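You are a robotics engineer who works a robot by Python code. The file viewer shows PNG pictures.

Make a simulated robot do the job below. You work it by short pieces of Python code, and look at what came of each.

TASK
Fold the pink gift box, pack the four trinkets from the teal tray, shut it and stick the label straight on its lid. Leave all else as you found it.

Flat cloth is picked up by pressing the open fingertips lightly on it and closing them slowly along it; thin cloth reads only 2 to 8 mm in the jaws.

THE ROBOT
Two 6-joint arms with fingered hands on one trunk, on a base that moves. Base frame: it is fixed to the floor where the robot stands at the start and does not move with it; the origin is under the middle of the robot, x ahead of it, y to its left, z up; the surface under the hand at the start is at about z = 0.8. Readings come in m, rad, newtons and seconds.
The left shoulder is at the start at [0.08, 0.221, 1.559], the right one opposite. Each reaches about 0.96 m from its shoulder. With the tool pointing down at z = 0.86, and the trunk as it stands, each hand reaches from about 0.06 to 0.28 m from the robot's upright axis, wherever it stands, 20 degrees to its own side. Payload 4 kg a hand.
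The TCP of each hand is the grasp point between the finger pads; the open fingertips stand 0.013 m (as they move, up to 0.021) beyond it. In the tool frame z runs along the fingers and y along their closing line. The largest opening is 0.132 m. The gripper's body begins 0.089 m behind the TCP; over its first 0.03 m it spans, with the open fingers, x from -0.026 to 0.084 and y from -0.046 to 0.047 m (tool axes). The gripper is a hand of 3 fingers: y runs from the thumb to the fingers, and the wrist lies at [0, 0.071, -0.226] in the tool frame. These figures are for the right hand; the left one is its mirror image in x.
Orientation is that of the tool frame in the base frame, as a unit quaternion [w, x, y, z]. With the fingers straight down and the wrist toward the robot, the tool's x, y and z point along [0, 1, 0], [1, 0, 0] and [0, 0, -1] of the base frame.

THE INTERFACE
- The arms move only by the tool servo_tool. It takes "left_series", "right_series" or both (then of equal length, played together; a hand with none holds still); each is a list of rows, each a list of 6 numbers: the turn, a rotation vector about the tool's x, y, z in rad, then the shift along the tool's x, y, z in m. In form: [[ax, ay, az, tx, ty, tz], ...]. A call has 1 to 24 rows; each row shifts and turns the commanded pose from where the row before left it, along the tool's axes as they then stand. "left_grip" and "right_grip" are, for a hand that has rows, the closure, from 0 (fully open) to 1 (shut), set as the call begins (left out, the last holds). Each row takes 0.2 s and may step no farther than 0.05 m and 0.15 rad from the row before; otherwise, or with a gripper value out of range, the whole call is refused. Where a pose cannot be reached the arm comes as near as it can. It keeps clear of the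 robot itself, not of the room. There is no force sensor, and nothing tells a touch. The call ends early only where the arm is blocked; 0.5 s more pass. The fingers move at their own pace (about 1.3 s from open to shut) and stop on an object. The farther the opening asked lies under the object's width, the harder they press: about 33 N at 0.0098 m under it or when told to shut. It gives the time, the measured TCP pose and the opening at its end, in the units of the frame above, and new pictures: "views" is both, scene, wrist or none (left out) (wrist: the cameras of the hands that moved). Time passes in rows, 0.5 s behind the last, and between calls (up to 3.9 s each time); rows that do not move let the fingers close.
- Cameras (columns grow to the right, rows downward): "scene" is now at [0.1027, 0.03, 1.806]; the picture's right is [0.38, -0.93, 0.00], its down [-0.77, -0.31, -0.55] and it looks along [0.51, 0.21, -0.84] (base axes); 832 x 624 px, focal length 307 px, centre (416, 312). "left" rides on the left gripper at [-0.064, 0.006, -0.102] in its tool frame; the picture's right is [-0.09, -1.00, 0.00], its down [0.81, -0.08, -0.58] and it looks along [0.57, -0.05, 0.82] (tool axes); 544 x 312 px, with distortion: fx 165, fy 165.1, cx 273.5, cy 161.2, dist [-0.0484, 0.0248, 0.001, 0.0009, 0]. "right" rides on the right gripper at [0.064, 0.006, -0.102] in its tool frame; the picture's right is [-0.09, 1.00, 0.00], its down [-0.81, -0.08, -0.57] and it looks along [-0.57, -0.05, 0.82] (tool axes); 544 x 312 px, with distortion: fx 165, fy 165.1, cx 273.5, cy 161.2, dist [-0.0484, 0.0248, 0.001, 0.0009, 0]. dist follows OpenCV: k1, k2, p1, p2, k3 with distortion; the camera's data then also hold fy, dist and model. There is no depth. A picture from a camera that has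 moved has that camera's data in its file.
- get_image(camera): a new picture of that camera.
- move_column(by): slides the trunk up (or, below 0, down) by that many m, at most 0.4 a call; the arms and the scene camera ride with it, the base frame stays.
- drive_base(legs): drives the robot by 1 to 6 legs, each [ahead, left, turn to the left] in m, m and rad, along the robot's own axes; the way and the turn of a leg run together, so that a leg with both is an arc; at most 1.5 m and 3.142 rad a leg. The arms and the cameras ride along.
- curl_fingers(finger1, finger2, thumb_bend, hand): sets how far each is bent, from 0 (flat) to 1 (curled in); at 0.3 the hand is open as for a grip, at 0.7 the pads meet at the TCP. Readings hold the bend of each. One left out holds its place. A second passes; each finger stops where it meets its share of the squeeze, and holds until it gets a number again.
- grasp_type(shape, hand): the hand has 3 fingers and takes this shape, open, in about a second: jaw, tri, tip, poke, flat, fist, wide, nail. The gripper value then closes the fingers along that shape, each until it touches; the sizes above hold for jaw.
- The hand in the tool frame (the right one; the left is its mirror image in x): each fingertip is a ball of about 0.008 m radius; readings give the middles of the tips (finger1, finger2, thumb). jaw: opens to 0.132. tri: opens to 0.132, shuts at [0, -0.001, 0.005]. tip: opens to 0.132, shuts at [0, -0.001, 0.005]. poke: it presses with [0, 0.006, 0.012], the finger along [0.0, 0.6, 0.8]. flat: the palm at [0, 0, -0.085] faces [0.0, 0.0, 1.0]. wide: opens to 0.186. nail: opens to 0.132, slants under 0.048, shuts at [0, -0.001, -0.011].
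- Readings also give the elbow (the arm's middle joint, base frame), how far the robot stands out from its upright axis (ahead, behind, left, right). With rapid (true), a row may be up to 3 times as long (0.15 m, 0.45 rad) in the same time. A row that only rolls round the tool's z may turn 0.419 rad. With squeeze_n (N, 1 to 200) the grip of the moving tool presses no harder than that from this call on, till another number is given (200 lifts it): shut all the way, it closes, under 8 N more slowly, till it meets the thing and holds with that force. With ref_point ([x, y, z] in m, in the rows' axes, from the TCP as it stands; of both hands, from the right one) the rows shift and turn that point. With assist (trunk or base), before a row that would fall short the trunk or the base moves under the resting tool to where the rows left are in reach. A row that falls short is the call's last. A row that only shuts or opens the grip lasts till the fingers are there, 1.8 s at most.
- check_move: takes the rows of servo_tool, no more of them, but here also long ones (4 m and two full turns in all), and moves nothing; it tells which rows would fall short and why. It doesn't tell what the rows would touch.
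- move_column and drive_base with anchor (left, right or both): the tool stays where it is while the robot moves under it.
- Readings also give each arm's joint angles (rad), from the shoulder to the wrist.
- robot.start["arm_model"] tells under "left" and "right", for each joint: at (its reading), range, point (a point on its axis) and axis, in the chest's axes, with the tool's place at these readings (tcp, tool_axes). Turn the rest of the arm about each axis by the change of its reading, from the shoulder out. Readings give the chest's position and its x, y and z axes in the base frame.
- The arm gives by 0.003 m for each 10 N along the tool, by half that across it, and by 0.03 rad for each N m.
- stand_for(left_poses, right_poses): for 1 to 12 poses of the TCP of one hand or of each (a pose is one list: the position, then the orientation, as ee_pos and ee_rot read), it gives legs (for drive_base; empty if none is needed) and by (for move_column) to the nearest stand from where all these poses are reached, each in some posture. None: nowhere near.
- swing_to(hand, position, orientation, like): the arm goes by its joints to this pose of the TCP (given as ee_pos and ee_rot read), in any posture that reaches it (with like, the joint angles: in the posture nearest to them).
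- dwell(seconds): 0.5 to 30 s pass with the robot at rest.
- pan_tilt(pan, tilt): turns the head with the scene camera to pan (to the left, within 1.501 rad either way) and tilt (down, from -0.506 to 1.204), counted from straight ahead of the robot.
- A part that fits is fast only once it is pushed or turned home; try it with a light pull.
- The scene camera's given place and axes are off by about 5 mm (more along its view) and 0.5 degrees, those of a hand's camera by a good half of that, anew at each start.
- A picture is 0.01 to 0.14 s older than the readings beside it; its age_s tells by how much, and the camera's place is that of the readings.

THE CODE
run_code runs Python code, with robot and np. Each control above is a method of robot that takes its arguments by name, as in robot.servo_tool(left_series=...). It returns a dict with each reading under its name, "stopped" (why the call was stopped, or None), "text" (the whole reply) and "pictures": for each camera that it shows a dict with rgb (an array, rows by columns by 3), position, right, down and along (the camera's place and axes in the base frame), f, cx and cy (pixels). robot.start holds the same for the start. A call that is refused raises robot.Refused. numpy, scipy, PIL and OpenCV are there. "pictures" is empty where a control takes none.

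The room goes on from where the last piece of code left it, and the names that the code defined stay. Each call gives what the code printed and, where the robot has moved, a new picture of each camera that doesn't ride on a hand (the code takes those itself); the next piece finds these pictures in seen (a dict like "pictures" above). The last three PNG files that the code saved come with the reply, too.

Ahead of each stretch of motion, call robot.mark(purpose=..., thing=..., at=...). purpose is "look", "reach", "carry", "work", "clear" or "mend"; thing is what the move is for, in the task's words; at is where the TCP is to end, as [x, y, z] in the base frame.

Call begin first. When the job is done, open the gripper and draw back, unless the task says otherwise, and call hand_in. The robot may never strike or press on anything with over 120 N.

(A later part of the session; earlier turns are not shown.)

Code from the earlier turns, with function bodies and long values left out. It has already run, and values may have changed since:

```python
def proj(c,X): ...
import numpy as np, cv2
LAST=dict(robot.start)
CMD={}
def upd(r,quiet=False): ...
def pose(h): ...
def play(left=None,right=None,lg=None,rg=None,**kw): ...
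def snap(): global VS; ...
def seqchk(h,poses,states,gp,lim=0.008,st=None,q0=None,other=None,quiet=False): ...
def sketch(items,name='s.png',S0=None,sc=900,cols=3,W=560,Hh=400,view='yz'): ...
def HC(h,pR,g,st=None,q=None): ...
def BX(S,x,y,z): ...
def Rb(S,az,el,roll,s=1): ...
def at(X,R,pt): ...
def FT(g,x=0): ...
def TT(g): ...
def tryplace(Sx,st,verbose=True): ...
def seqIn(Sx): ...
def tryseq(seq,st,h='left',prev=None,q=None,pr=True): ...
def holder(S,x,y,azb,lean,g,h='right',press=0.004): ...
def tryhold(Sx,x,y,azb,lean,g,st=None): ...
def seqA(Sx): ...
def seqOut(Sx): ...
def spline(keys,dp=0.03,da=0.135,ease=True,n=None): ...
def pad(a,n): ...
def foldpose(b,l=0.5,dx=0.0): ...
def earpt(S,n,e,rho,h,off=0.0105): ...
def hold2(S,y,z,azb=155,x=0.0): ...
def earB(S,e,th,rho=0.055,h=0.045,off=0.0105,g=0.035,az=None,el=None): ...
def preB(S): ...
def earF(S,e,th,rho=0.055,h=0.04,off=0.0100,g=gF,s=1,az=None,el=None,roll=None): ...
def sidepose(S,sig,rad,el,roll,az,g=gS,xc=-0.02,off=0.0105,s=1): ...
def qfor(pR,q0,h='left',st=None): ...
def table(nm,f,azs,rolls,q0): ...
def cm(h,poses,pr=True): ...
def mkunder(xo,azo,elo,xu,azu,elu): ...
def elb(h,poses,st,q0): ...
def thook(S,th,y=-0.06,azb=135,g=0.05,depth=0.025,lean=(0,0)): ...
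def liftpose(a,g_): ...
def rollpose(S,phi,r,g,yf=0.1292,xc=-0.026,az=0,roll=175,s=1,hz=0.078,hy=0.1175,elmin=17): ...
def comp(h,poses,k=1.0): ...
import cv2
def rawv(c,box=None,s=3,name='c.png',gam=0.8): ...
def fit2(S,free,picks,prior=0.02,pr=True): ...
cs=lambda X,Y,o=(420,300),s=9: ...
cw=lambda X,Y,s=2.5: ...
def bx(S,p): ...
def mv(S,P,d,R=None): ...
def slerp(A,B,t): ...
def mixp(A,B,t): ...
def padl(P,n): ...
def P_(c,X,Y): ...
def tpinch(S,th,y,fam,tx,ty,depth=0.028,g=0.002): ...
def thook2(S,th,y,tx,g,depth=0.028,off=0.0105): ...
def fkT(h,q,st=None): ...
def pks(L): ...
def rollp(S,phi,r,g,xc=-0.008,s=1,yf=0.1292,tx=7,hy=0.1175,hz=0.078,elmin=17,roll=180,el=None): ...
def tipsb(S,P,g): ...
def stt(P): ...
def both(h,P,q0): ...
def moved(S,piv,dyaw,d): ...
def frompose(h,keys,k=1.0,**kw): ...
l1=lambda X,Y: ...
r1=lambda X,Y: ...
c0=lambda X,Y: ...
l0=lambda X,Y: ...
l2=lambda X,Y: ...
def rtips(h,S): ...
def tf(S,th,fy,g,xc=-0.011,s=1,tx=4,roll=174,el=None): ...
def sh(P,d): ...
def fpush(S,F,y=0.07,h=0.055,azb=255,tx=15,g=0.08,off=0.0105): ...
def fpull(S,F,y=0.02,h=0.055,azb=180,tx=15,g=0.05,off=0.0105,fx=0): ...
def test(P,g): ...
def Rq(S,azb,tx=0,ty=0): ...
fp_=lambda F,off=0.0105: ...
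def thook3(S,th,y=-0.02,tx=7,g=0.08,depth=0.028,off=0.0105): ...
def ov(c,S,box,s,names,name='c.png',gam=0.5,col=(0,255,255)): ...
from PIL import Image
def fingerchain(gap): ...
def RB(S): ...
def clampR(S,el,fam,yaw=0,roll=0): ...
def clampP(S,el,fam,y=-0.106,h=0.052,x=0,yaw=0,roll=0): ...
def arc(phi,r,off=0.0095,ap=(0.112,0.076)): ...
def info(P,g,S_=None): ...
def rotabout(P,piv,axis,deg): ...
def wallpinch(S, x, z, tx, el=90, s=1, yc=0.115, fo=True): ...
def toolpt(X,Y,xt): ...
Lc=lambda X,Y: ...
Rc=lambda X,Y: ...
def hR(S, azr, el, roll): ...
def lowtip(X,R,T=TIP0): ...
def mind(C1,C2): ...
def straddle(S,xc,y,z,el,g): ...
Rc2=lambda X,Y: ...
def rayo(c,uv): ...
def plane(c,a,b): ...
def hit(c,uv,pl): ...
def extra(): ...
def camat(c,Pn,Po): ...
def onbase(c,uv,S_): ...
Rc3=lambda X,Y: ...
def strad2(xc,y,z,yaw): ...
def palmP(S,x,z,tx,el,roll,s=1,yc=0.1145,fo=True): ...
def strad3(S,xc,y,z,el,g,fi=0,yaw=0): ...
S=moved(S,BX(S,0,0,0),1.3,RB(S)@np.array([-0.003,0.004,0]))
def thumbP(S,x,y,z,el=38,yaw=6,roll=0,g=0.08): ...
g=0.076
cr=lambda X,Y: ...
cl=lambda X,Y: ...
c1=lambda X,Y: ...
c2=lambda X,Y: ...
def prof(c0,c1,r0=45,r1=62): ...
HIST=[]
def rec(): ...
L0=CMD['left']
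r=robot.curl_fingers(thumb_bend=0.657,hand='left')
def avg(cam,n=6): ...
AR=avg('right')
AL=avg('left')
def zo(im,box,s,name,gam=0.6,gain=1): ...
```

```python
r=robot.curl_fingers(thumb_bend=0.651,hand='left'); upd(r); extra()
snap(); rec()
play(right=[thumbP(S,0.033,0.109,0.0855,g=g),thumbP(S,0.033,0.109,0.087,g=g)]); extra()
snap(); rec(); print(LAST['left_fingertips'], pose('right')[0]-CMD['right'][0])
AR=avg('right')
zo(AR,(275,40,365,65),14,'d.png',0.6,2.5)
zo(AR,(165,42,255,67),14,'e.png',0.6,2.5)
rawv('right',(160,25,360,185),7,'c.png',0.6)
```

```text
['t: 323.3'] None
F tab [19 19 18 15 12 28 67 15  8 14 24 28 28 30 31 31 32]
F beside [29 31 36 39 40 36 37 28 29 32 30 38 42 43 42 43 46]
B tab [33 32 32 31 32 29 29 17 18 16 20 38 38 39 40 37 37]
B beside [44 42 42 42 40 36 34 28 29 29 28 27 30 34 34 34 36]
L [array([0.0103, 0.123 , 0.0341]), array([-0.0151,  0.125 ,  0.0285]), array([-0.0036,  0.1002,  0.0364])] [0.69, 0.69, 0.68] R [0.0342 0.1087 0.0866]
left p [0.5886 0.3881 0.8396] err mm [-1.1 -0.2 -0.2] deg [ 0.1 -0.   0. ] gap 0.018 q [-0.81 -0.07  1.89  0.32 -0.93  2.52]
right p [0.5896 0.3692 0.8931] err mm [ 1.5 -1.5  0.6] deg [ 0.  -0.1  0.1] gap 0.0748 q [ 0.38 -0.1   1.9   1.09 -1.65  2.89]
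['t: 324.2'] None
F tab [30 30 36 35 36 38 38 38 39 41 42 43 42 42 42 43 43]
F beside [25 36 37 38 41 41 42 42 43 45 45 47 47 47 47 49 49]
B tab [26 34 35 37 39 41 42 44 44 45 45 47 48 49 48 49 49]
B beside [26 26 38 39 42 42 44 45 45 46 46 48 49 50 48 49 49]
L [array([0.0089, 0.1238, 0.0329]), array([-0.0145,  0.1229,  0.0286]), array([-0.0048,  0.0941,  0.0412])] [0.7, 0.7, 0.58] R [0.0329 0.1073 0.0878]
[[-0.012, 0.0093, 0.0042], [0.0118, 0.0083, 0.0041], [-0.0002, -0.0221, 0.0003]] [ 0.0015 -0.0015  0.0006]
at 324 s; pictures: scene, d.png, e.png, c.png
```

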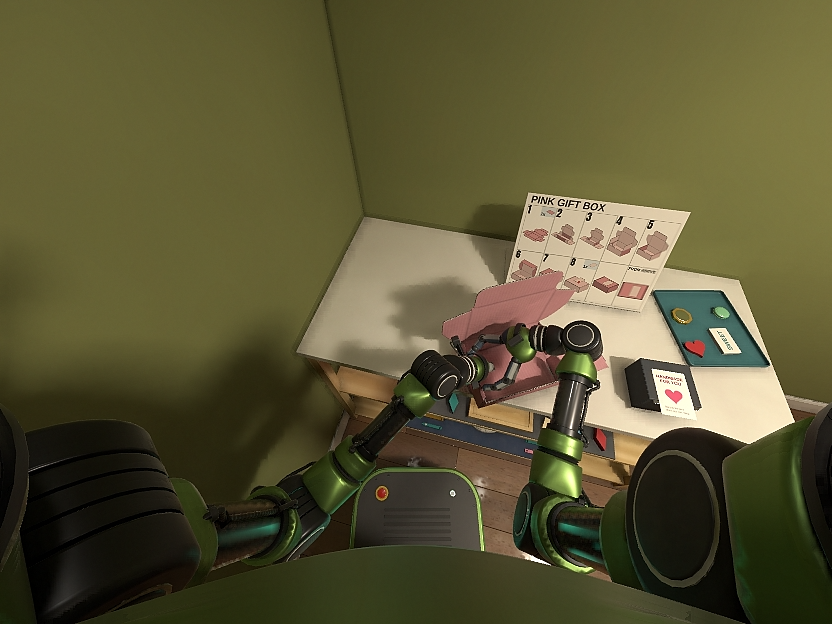

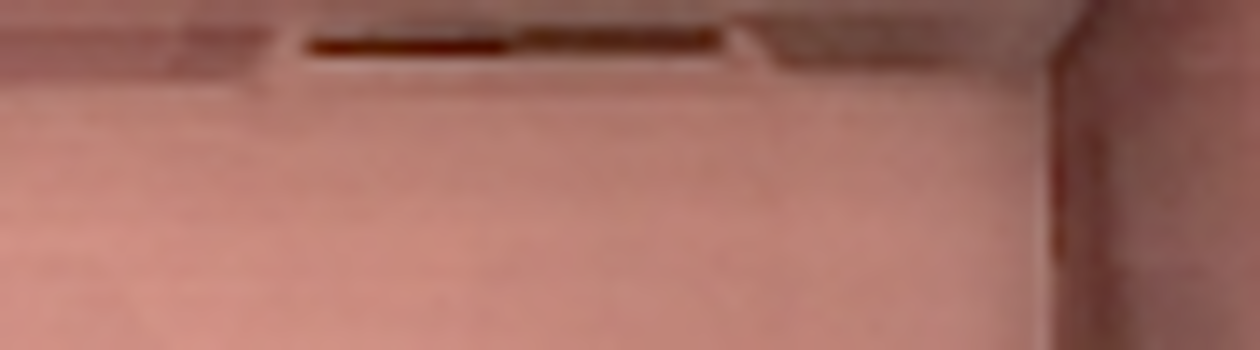

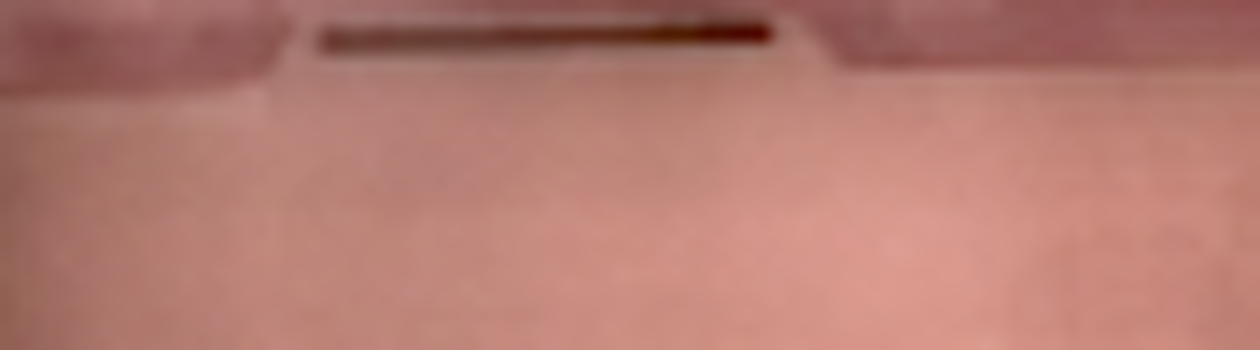

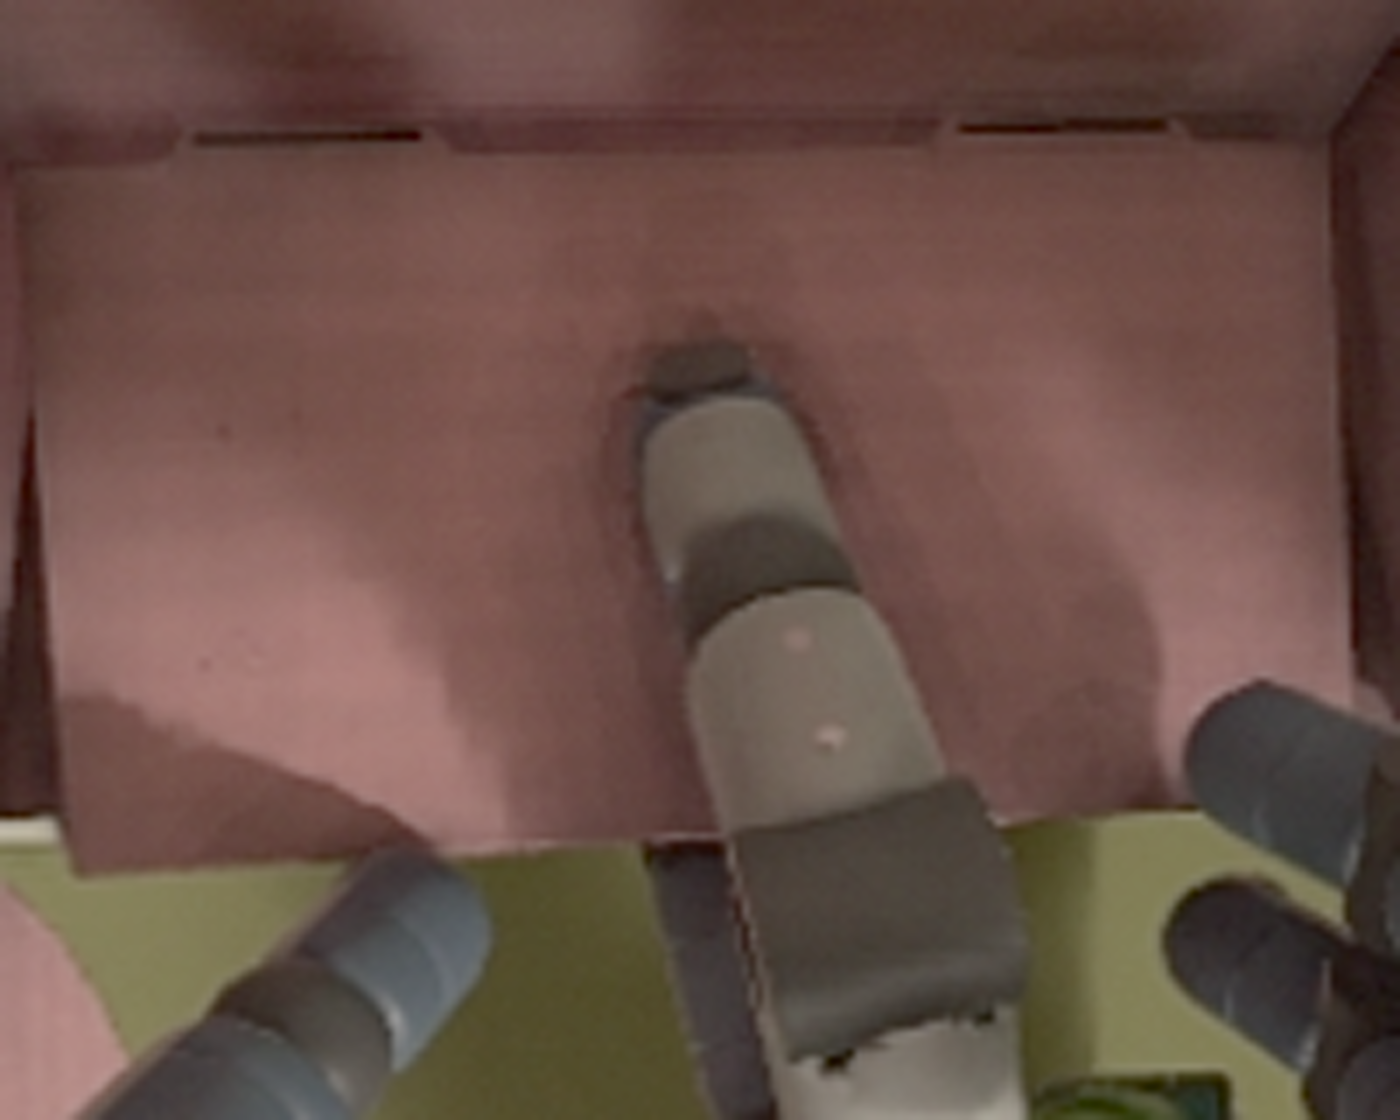

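```python
AL=avg('left',4)
zo(AL,(280,60,350,140),14,'c.png',0.6,1.3)
zo(AR,(195,130,245,175),22,'d.png',0.6,1.5)
cr=lambda X,Y:(160+(X+0.5)/7-0.5,25+(Y+0.5)/7-0.5)
p,R=pose('right'); X=p+R@np.array(LAST['right_fingertips'][2]); uv=proj(VS['left'],X); print('thumb in c.png',(uv[0]-280+0.5)*14,(uv[1]-60+0.5)*14, 'dist',np.linalg.norm(X-VS['left']['position']))
uv=proj(VS['right'],X); print('thumb in d.png',(uv[0]-195+0.5)*22,(uv[1]-130+0.5)*22)
print(bx(S,VS['left']['position']),LAST['right_fingertips'],LAST['right_bend'])
```

```text
thumb in c.png 672.994658258337 687.8037747327137 dist 0.06733166751032146
thumb in d.png 452.9592784883071 636.5497773911986
[0.0394 0.1424 0.1449] [[0.0113, 0.0456, 0.0054], [-0.0122, 0.0461, 0.0056], [-0.0003, -0.0464, 0.0042]] [0.47, 0.47, 0.48]
at 324 s; pictures: c.png, d.png
```

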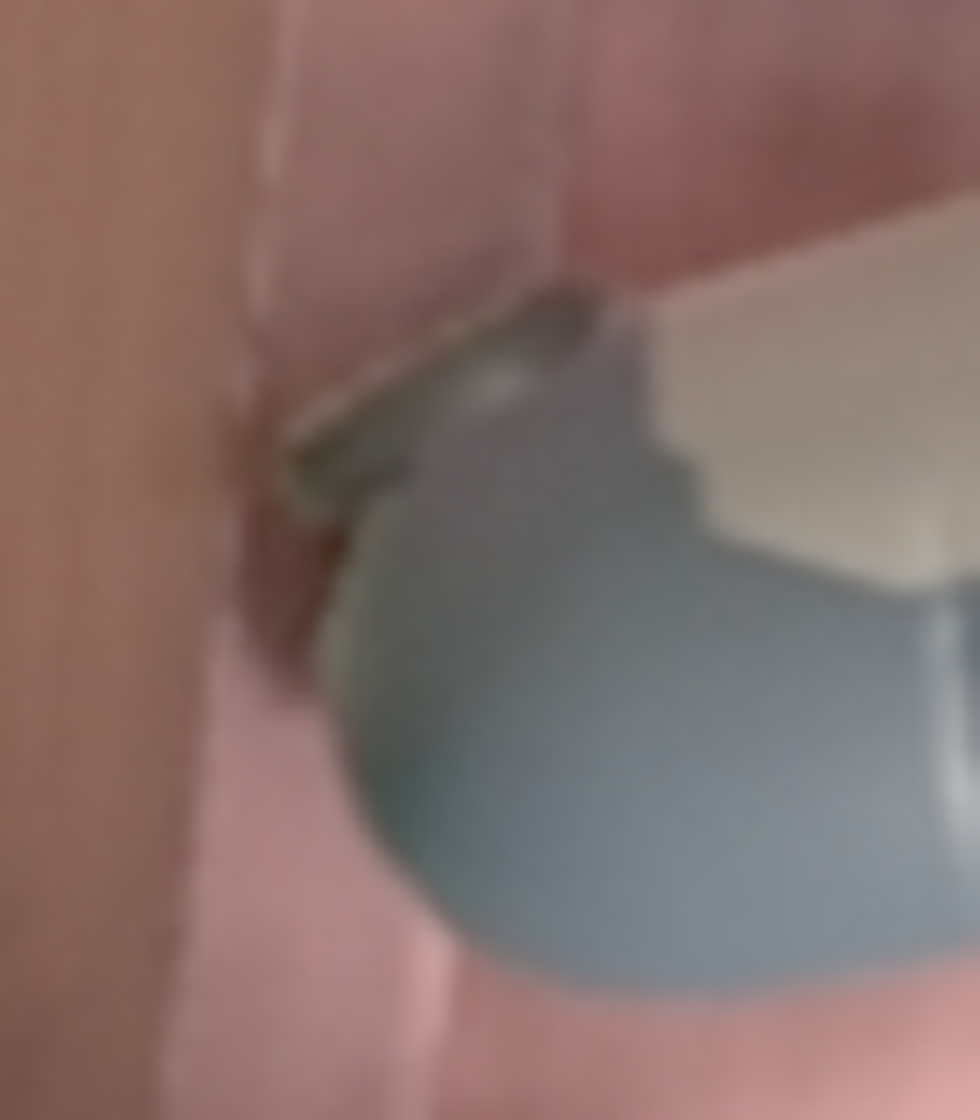

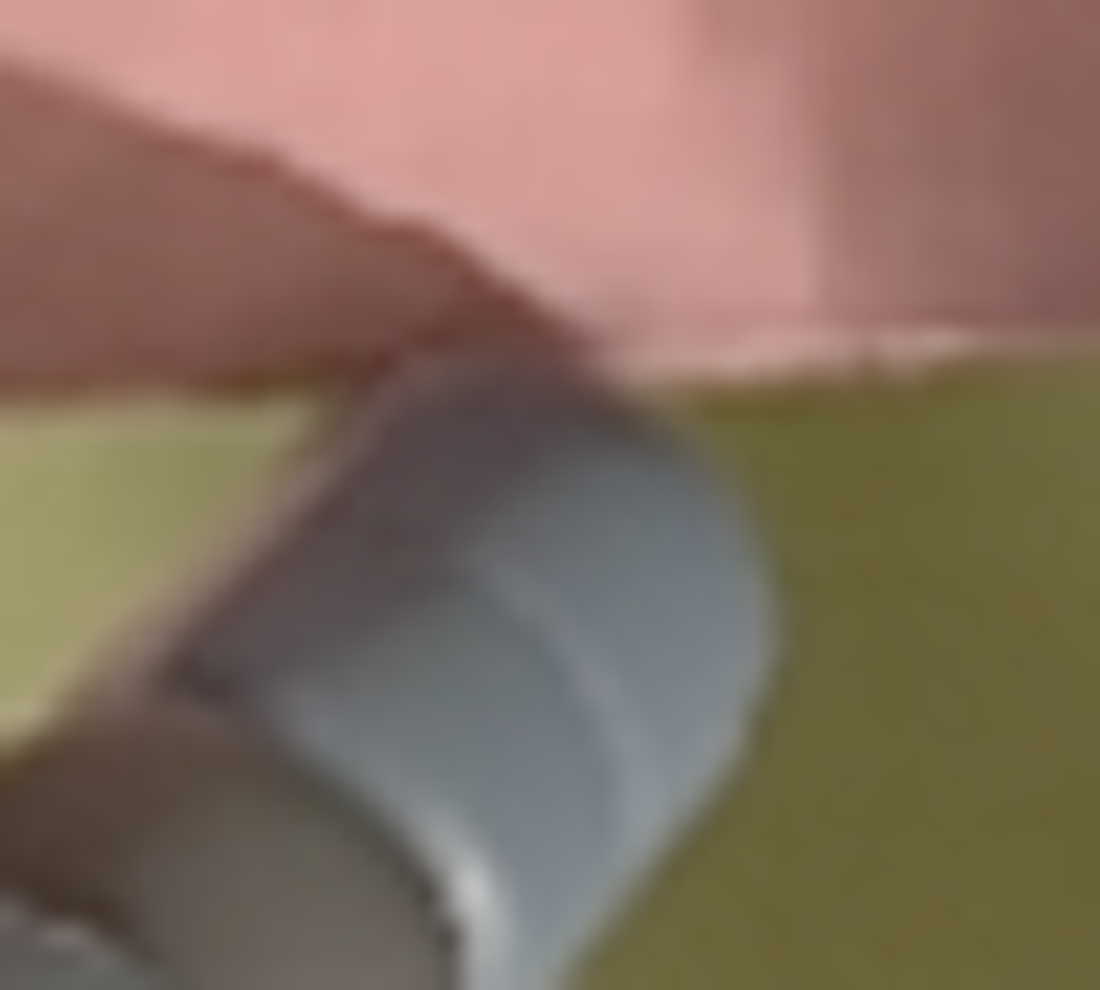

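```python
def edge_rows():
    im=avg('right',3); gg=im[:,:,1]-im[:,:,0]   # green wall vs pink
    out=[]
    for c0,c1,r0,r1 in [(176,186,140,158),(238,250,138,156),(310,325,132,150),(160,166,134,147)]:
        pr=gg[r0:r1,c0:c1].mean(1); lo,hi=pr[:3].mean(),pr[-3:].mean(); out.append(round(r0+float(np.clip((hi-pr)/(hi-lo),0,1).sum()),2))
    print('top rows',out); return im
edge_rows()
play(right=[thumbP(S,0.033,0.1075,0.089,g=g),thumbP(S,0.033,0.1055,0.088,g=g),thumbP(S,0.033,0.1055,0.085,g=g),thumbP(S,0.033,0.1058,0.082,g=g)]); extra()
snap(); rec(); AR=edge_rows()
AL=avg('left',4)
zo(AL,(280,60,350,140),14,'d.png',0.6,1.3)
zo(AR,(160,25,360,185),7,'c.png',0.6)
```

```text
top rows [149.68, 145.75, 140.48, 143.05]
left p [0.5883 0.3882 0.8396] err mm [-1.3 -0.  -0.2] deg [ 0.1 -0.3  0. ] gap 0.0179 q [-0.81 -0.07  1.88  0.32 -0.93  2.51]
right p [0.5895 0.3668 0.8927] err mm [-0.3 -1.1  5.2] deg [ 0.6 -0.6  0.3] gap 0.0755 q [ 0.39 -0.1   1.88  1.1  -1.65  2.87]
['t: 325.3'] None
F tab [19  7  7 24 25 27 30 30 31 32 33 34 35 36 37 38 39]
F beside [21 23 23 24 30 35 37 36 38 39 40 41 43 44 44 46 47]
B tab [26 11 21 31 34 36 37 38 39 40 40 40 42 43 44 46 47]
B beside [25 24 25 24 32 34 38 38 39 41 42 43 44 45 47 47 49]
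L [array([0.0087, 0.1241, 0.0329]), array([-0.0147,  0.1231,  0.0285]), array([-0.0049,  0.0944,  0.0413])] [0.7, 0.7, 0.58] R [0.0321 0.1057 0.0879]
top rows [148.64, 145.96, 141.2, 143.05]
at 325 s; pictures: scene, d.png, c.png
```

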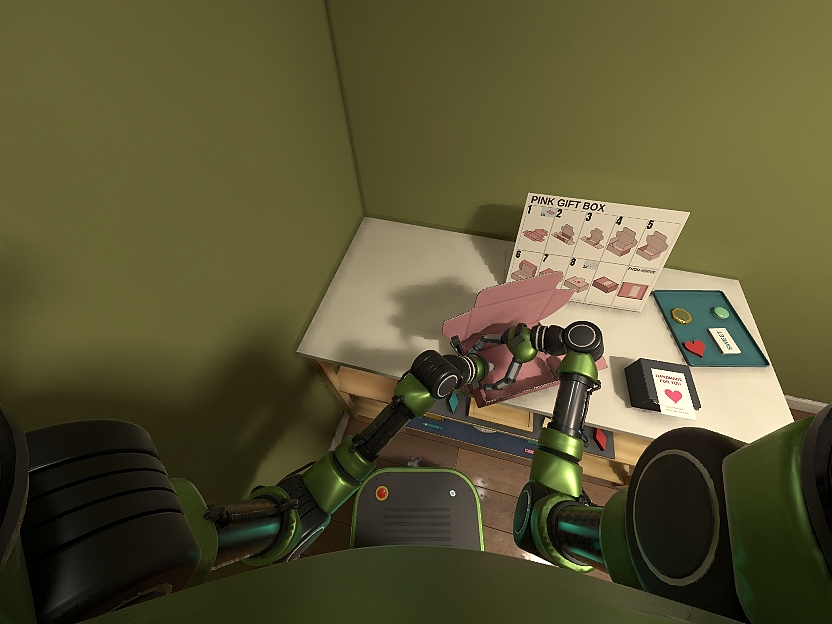

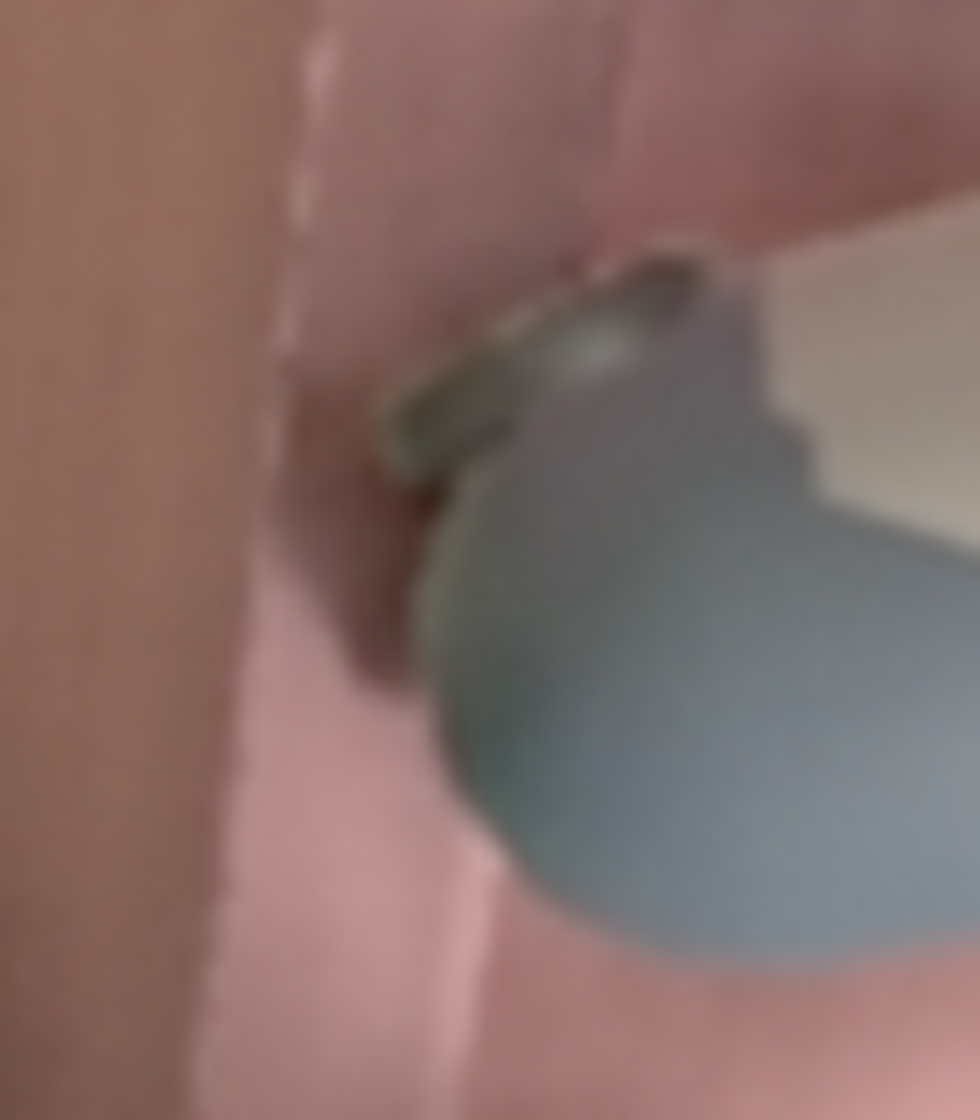

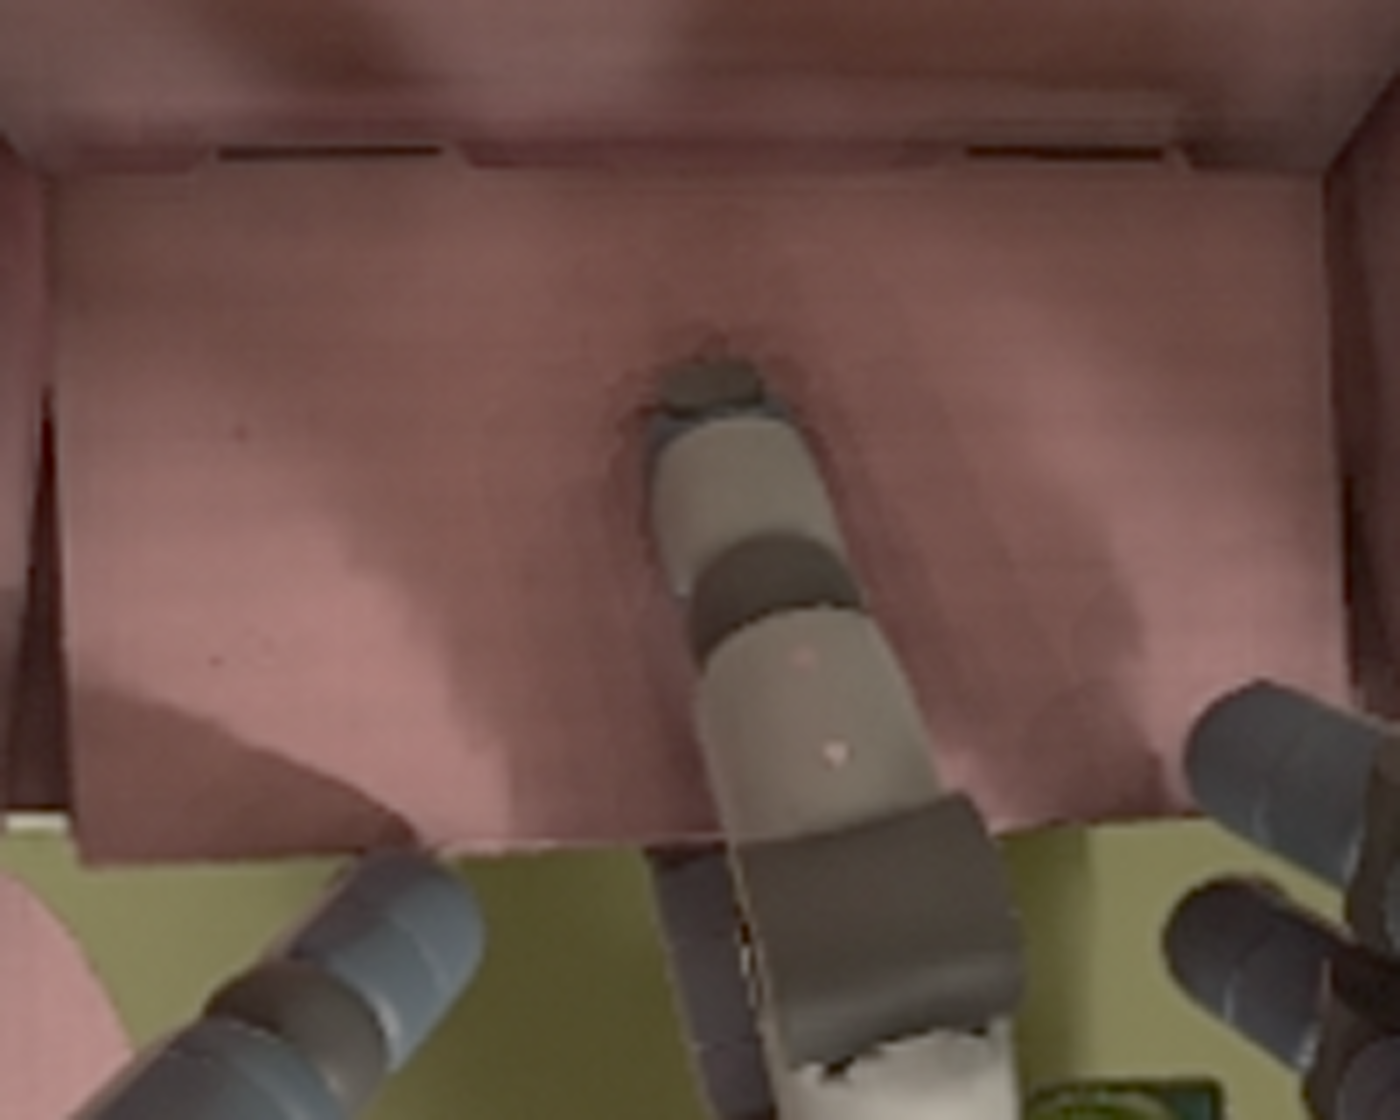

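```python
tiles=[];tiles2=[]
for i,(V,L) in enumerate(HIST):
    im=V['right']['rgb'].astype(float)
    t=(np.clip(1.6*im[134:156,152:186]/255,0,1)**0.6*255).astype(np.uint8); t=cv2.resize(t,None,fx=12,fy=12,interpolation=cv2.INTER_CUBIC); cv2.putText(t,'%d t=%.1f'%(i,L['t']),(5,20),0,0.7,(255,255,255),2); tiles.append(t)
    t=(np.clip(2.5*im[40:62,283:343]/255,0,1)**0.6*255).astype(np.uint8); t=cv2.resize(t,None,fx=10,fy=10,interpolation=cv2.INTER_CUBIC); cv2.putText(t,'%d'%i,(5,20),0,0.7,(255,255,255),2); tiles2.append(t)
while len(tiles)%3: tiles.append(np.zeros_like(tiles[0]))
Image.fromarray(np.vstack([np.hstack(tiles[i:i+3]) for i in range(0,len(tiles),3)])).save('c.png')
while len(tiles2)%2: tiles2.append(np.zeros_like(tiles2[0]))
Image.fromarray(np.vstack([np.hstack(tiles2[i:i+2]) for i in range(0,len(tiles2),2)])).save('d.png')
```

```text
at 325 s; pictures: c.png, d.png
```

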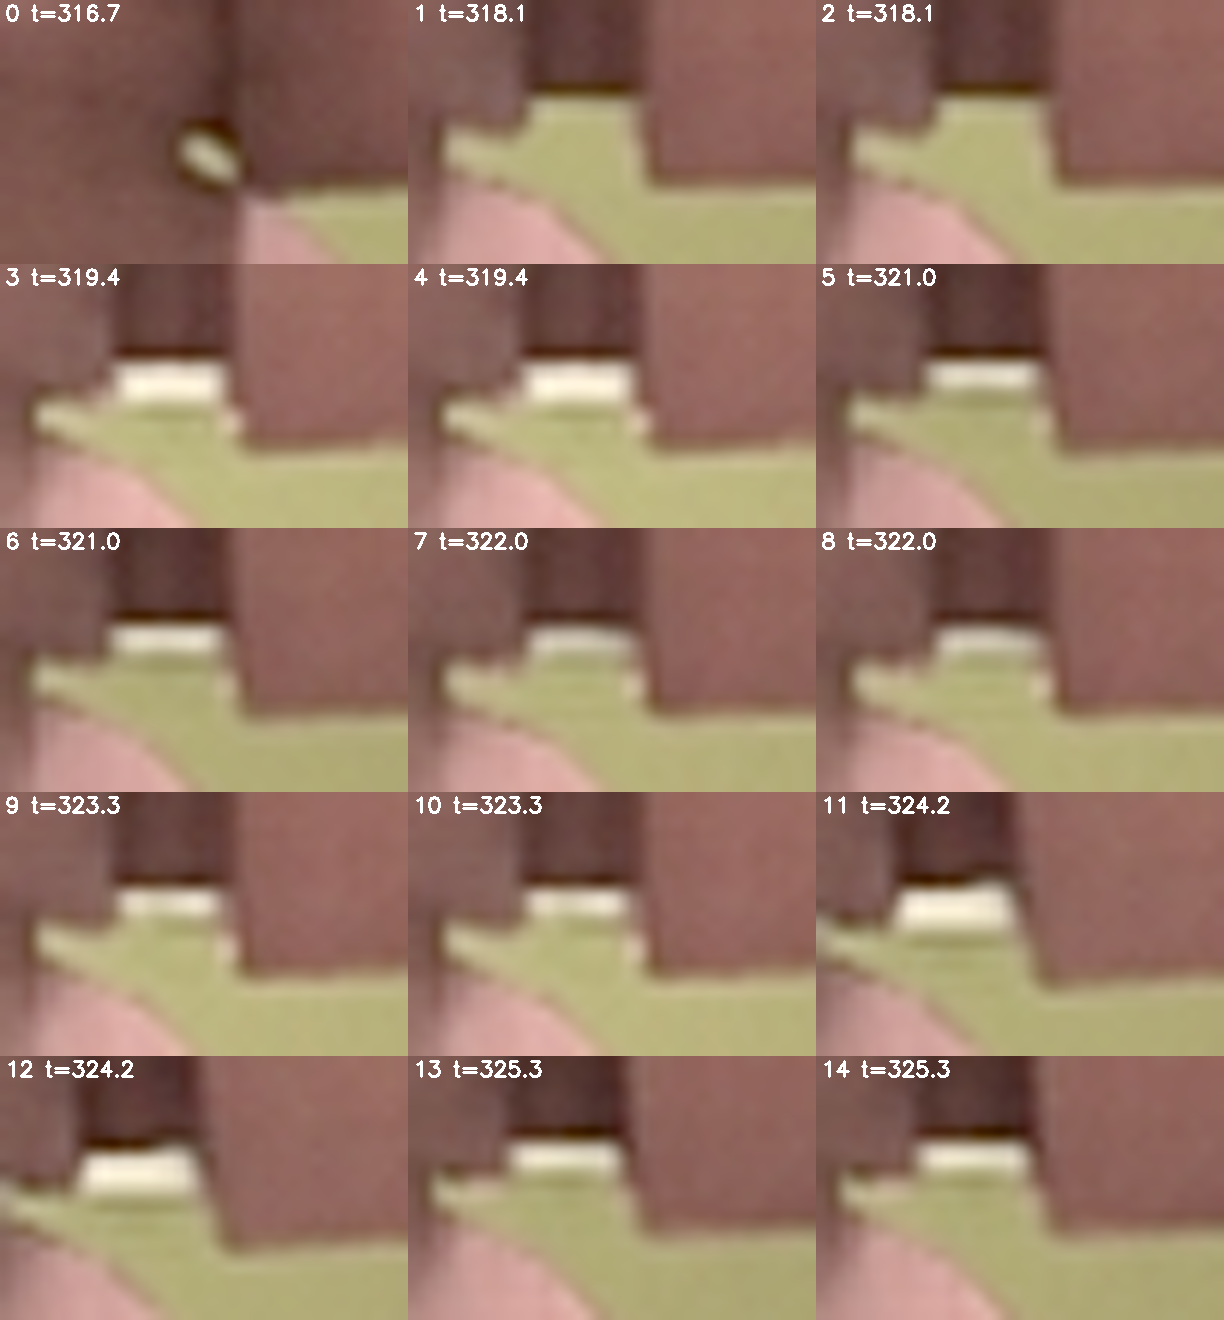

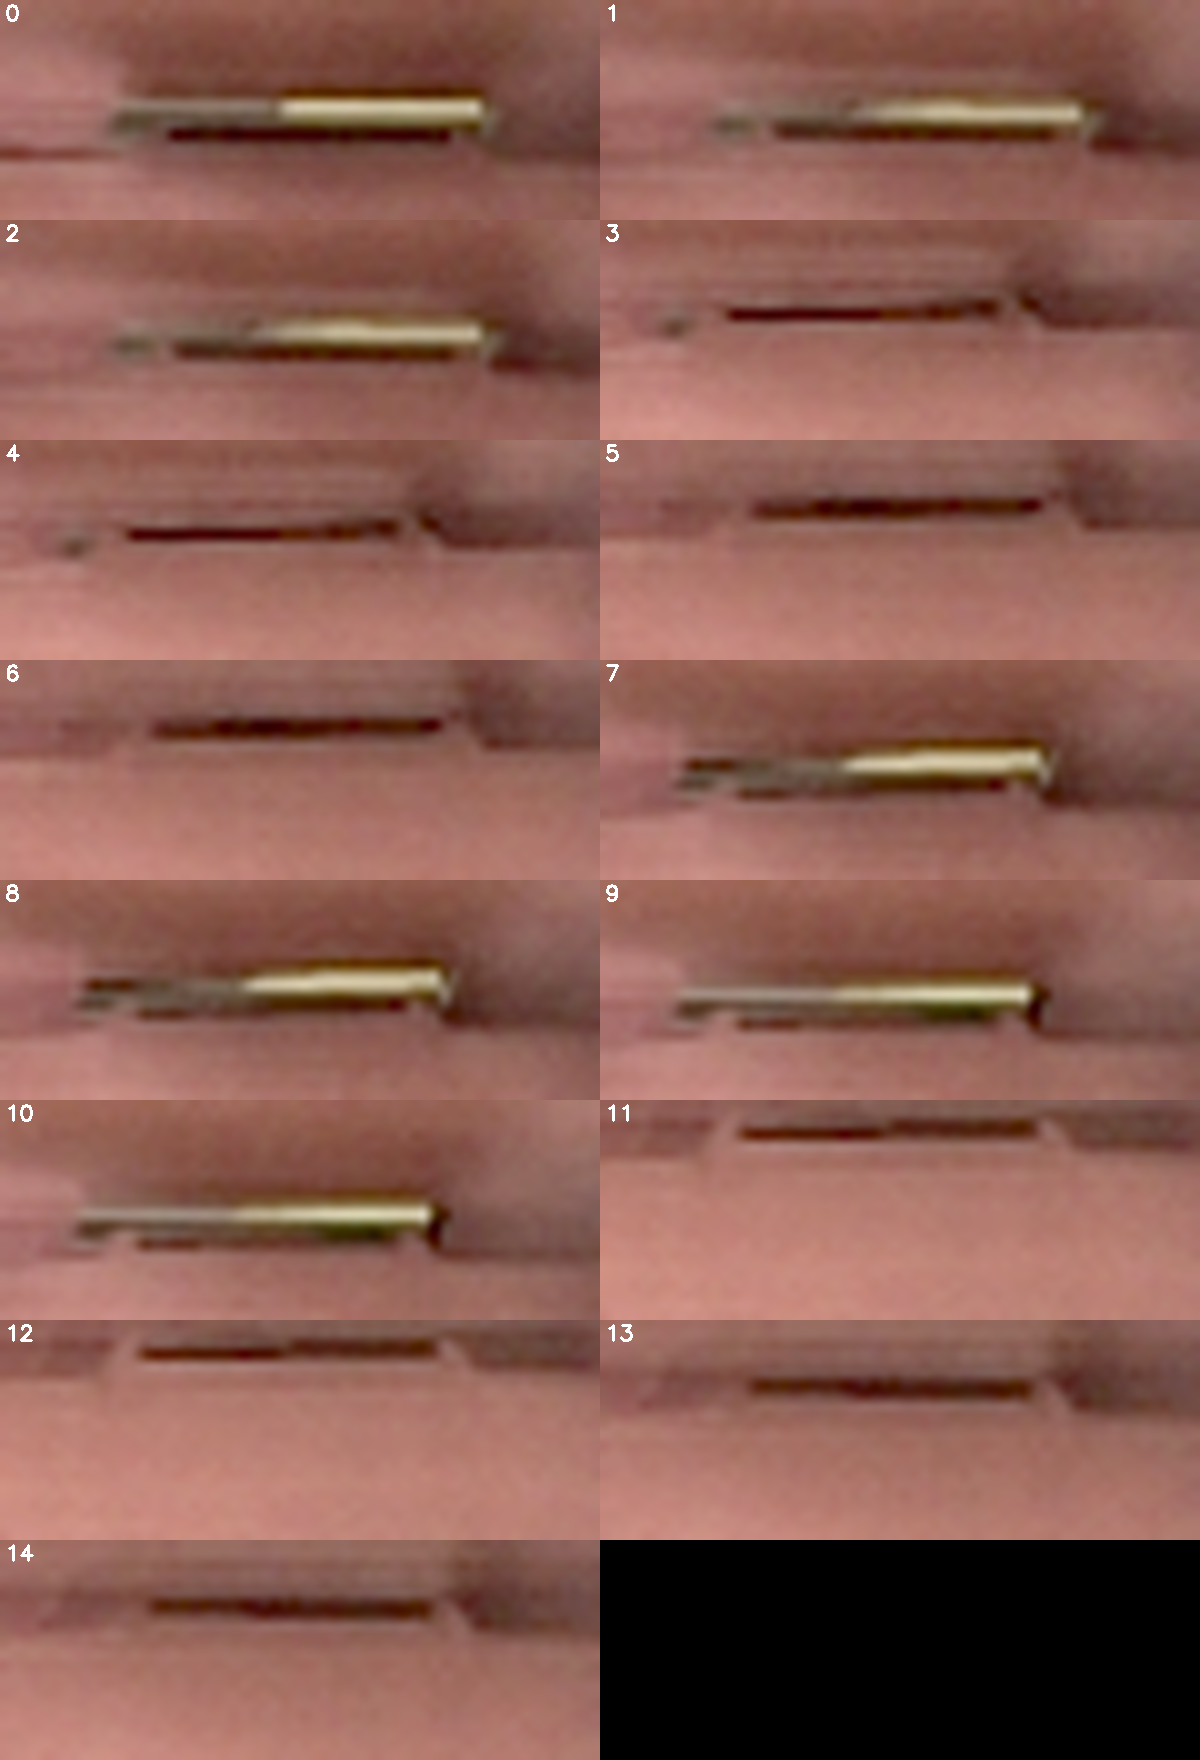

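```python
L0=CMD['left']
play(left=[L0]*4,lg=1.0,squeeze_n=7); extra()
snap(); rec(); AR=edge_rows()
zo(AR,(160,25,360,185),7,'c.png',0.6)
print(LAST['left_fingertips'], pose('right')[0]-CMD['right'][0])
```

```text
left p [0.5872 0.3894 0.8396] err mm [-2.5  1.1 -0.2] deg [ 0.1 -0.2  0. ] gap 0.0158 q [-0.81 -0.07  1.88  0.32 -0.93  2.51]
right p [0.59   0.3677 0.8916] err mm [ 0.2 -0.2  4.1] deg [ 0.8 -0.8  0.2] gap 0.0772 q [ 0.39 -0.1   1.88  1.1  -1.65  2.86]
['t: 326.8'] None
F tab [18 16 16 15 11  4 16 19 22 24 26 28 29 30 32 33 35]
F beside [31 32 33 32 28 27 31 27 31 29 33 34 37 39 40 42 43]
B tab [30 28 28 28 24 10 17 29 31 33 34 36 37 38 39 41 41]
B beside [40 38 37 32 28 27 27 27 30 30 33 34 36 38 40 41 42]
L [array([0.0082, 0.1223, 0.0336]), array([-0.0154,  0.1226,  0.0282]), array([-0.0043,  0.0967,  0.0383])] [0.71, 0.71, 0.61] R [0.033  0.1062 0.0871]
top rows [149.12, 146.01, 141.26, 143.01]
[[-0.012, 0.0059, 0.0042], [0.0122, 0.0063, 0.0049], [-0.0006, -0.0207, 0.0031]] [ 0.0002 -0.0002  0.0041]
at 327 s; pictures: scene, c.png
```

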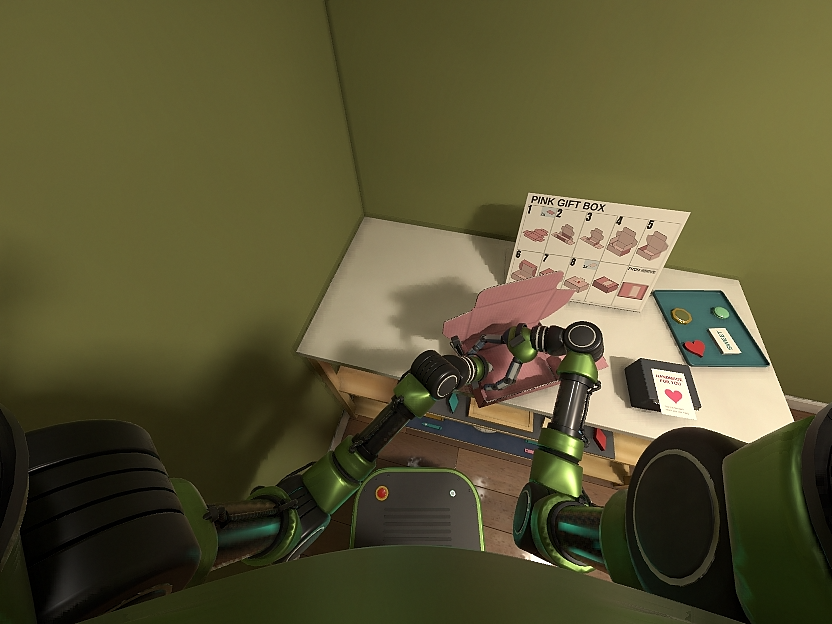

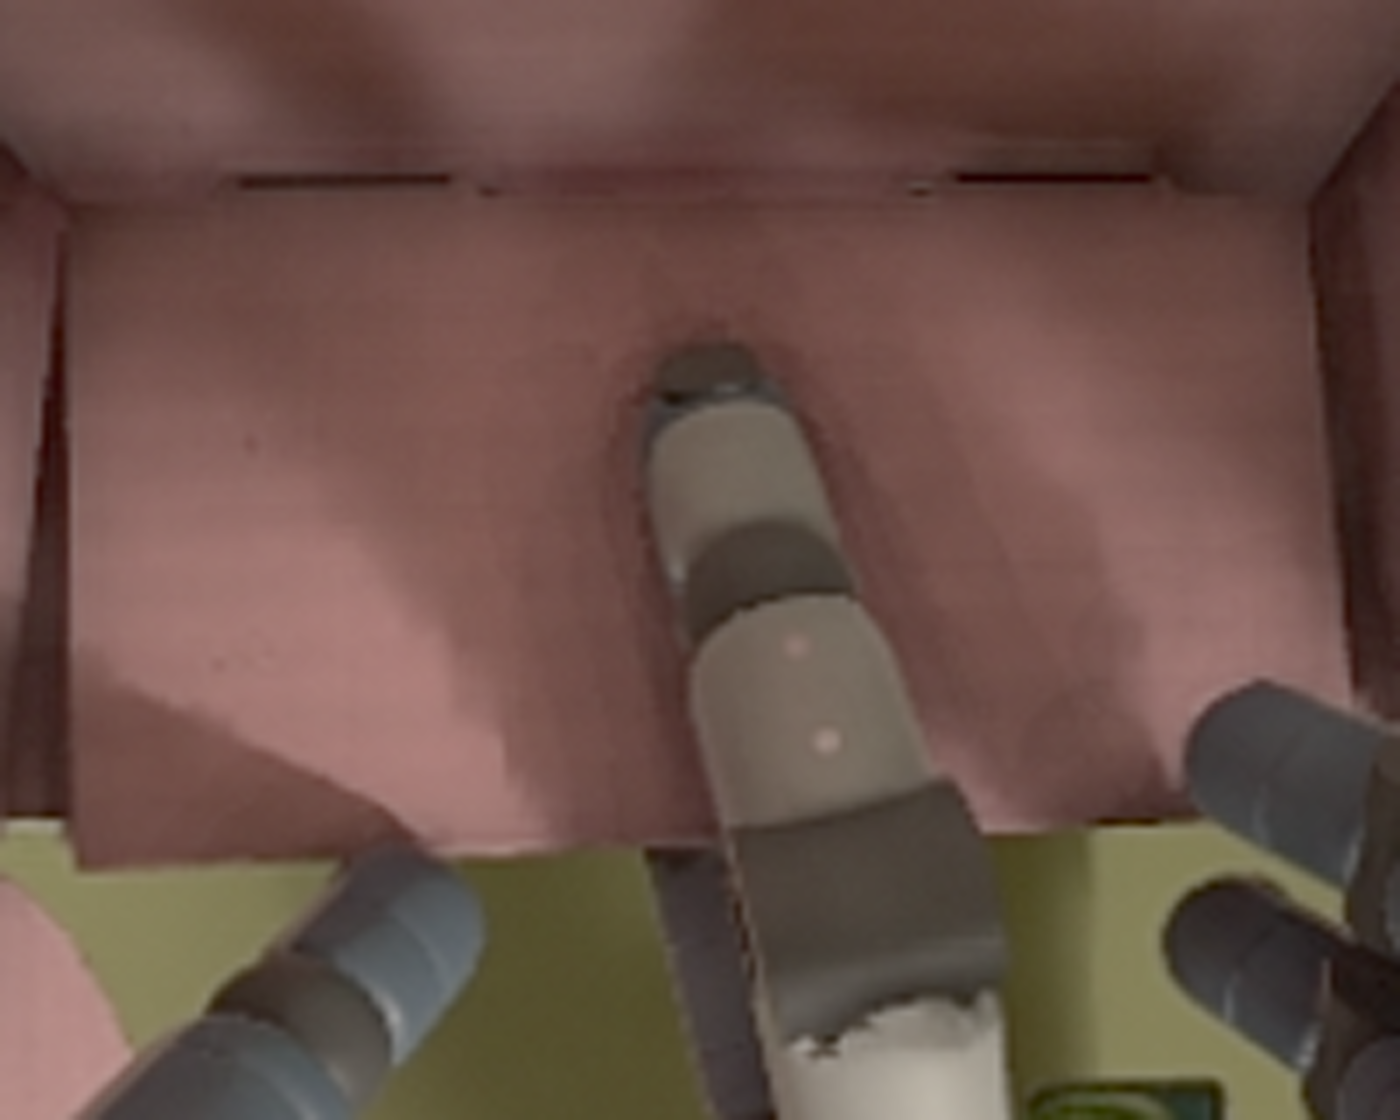

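```python
snap(); rec()
r=robot.dwell(seconds=0.5); upd(r); extra()
snap(); rec(); AR=edge_rows()
zo(AR,(160,25,360,185),7,'c.png',0.6)
print(LAST['left_fingertips'], pose('right')[0]-CMD['right'][0])
```

```text
F tab [16 14 14 13  9  4 13 16 19 21 23 25 26 26 28 29 31]
F beside [27 29 30 28 25 24 27 23 28 26 30 30 33 35 36 38 39]
B tab [27 24 25 25 21  8 15 25 27 30 31 32 33 34 35 36 37]
B beside [36 34 33 29 25 24 24 24 27 27 29 30 32 34 35 37 38]
L [array([0.0082, 0.1223, 0.0336]), array([-0.0154,  0.1226,  0.0282]), array([-0.0043,  0.0967,  0.0383])] [0.71, 0.71, 0.61] R [0.033  0.1062 0.0871]
['t: 327.4'] None
F tab [20 22 23 19 20 18  7 18 24 24 25 26 27 30 31 32 34]
F beside [32 34 36 33 33 26 25 25 29 31 37 36 39 39 40 42 43]
B tab [33 33 33 32 32 31 28 15 11 22 30 31 34 38 38 39 40]
B beside [44 43 42 38 35 31 28 28 29 28 31 31 33 34 36 39 41]
L [array([0.0066, 0.1197, 0.0342]), array([-0.0169,  0.1194,  0.029 ]), array([-0.0065,  0.0961,  0.0389])] [0.71, 0.71, 0.62] R [0.0339 0.1046 0.0864]
top rows [149.57, 146.66, 142.11, 143.44]
[[-0.012, 0.0049, 0.0038], [0.0121, 0.0047, 0.0044], [0.0, -0.0197, 0.0022]] [ 0.0009 -0.      0.0026]
at 327 s; pictures: scene, c.png
```

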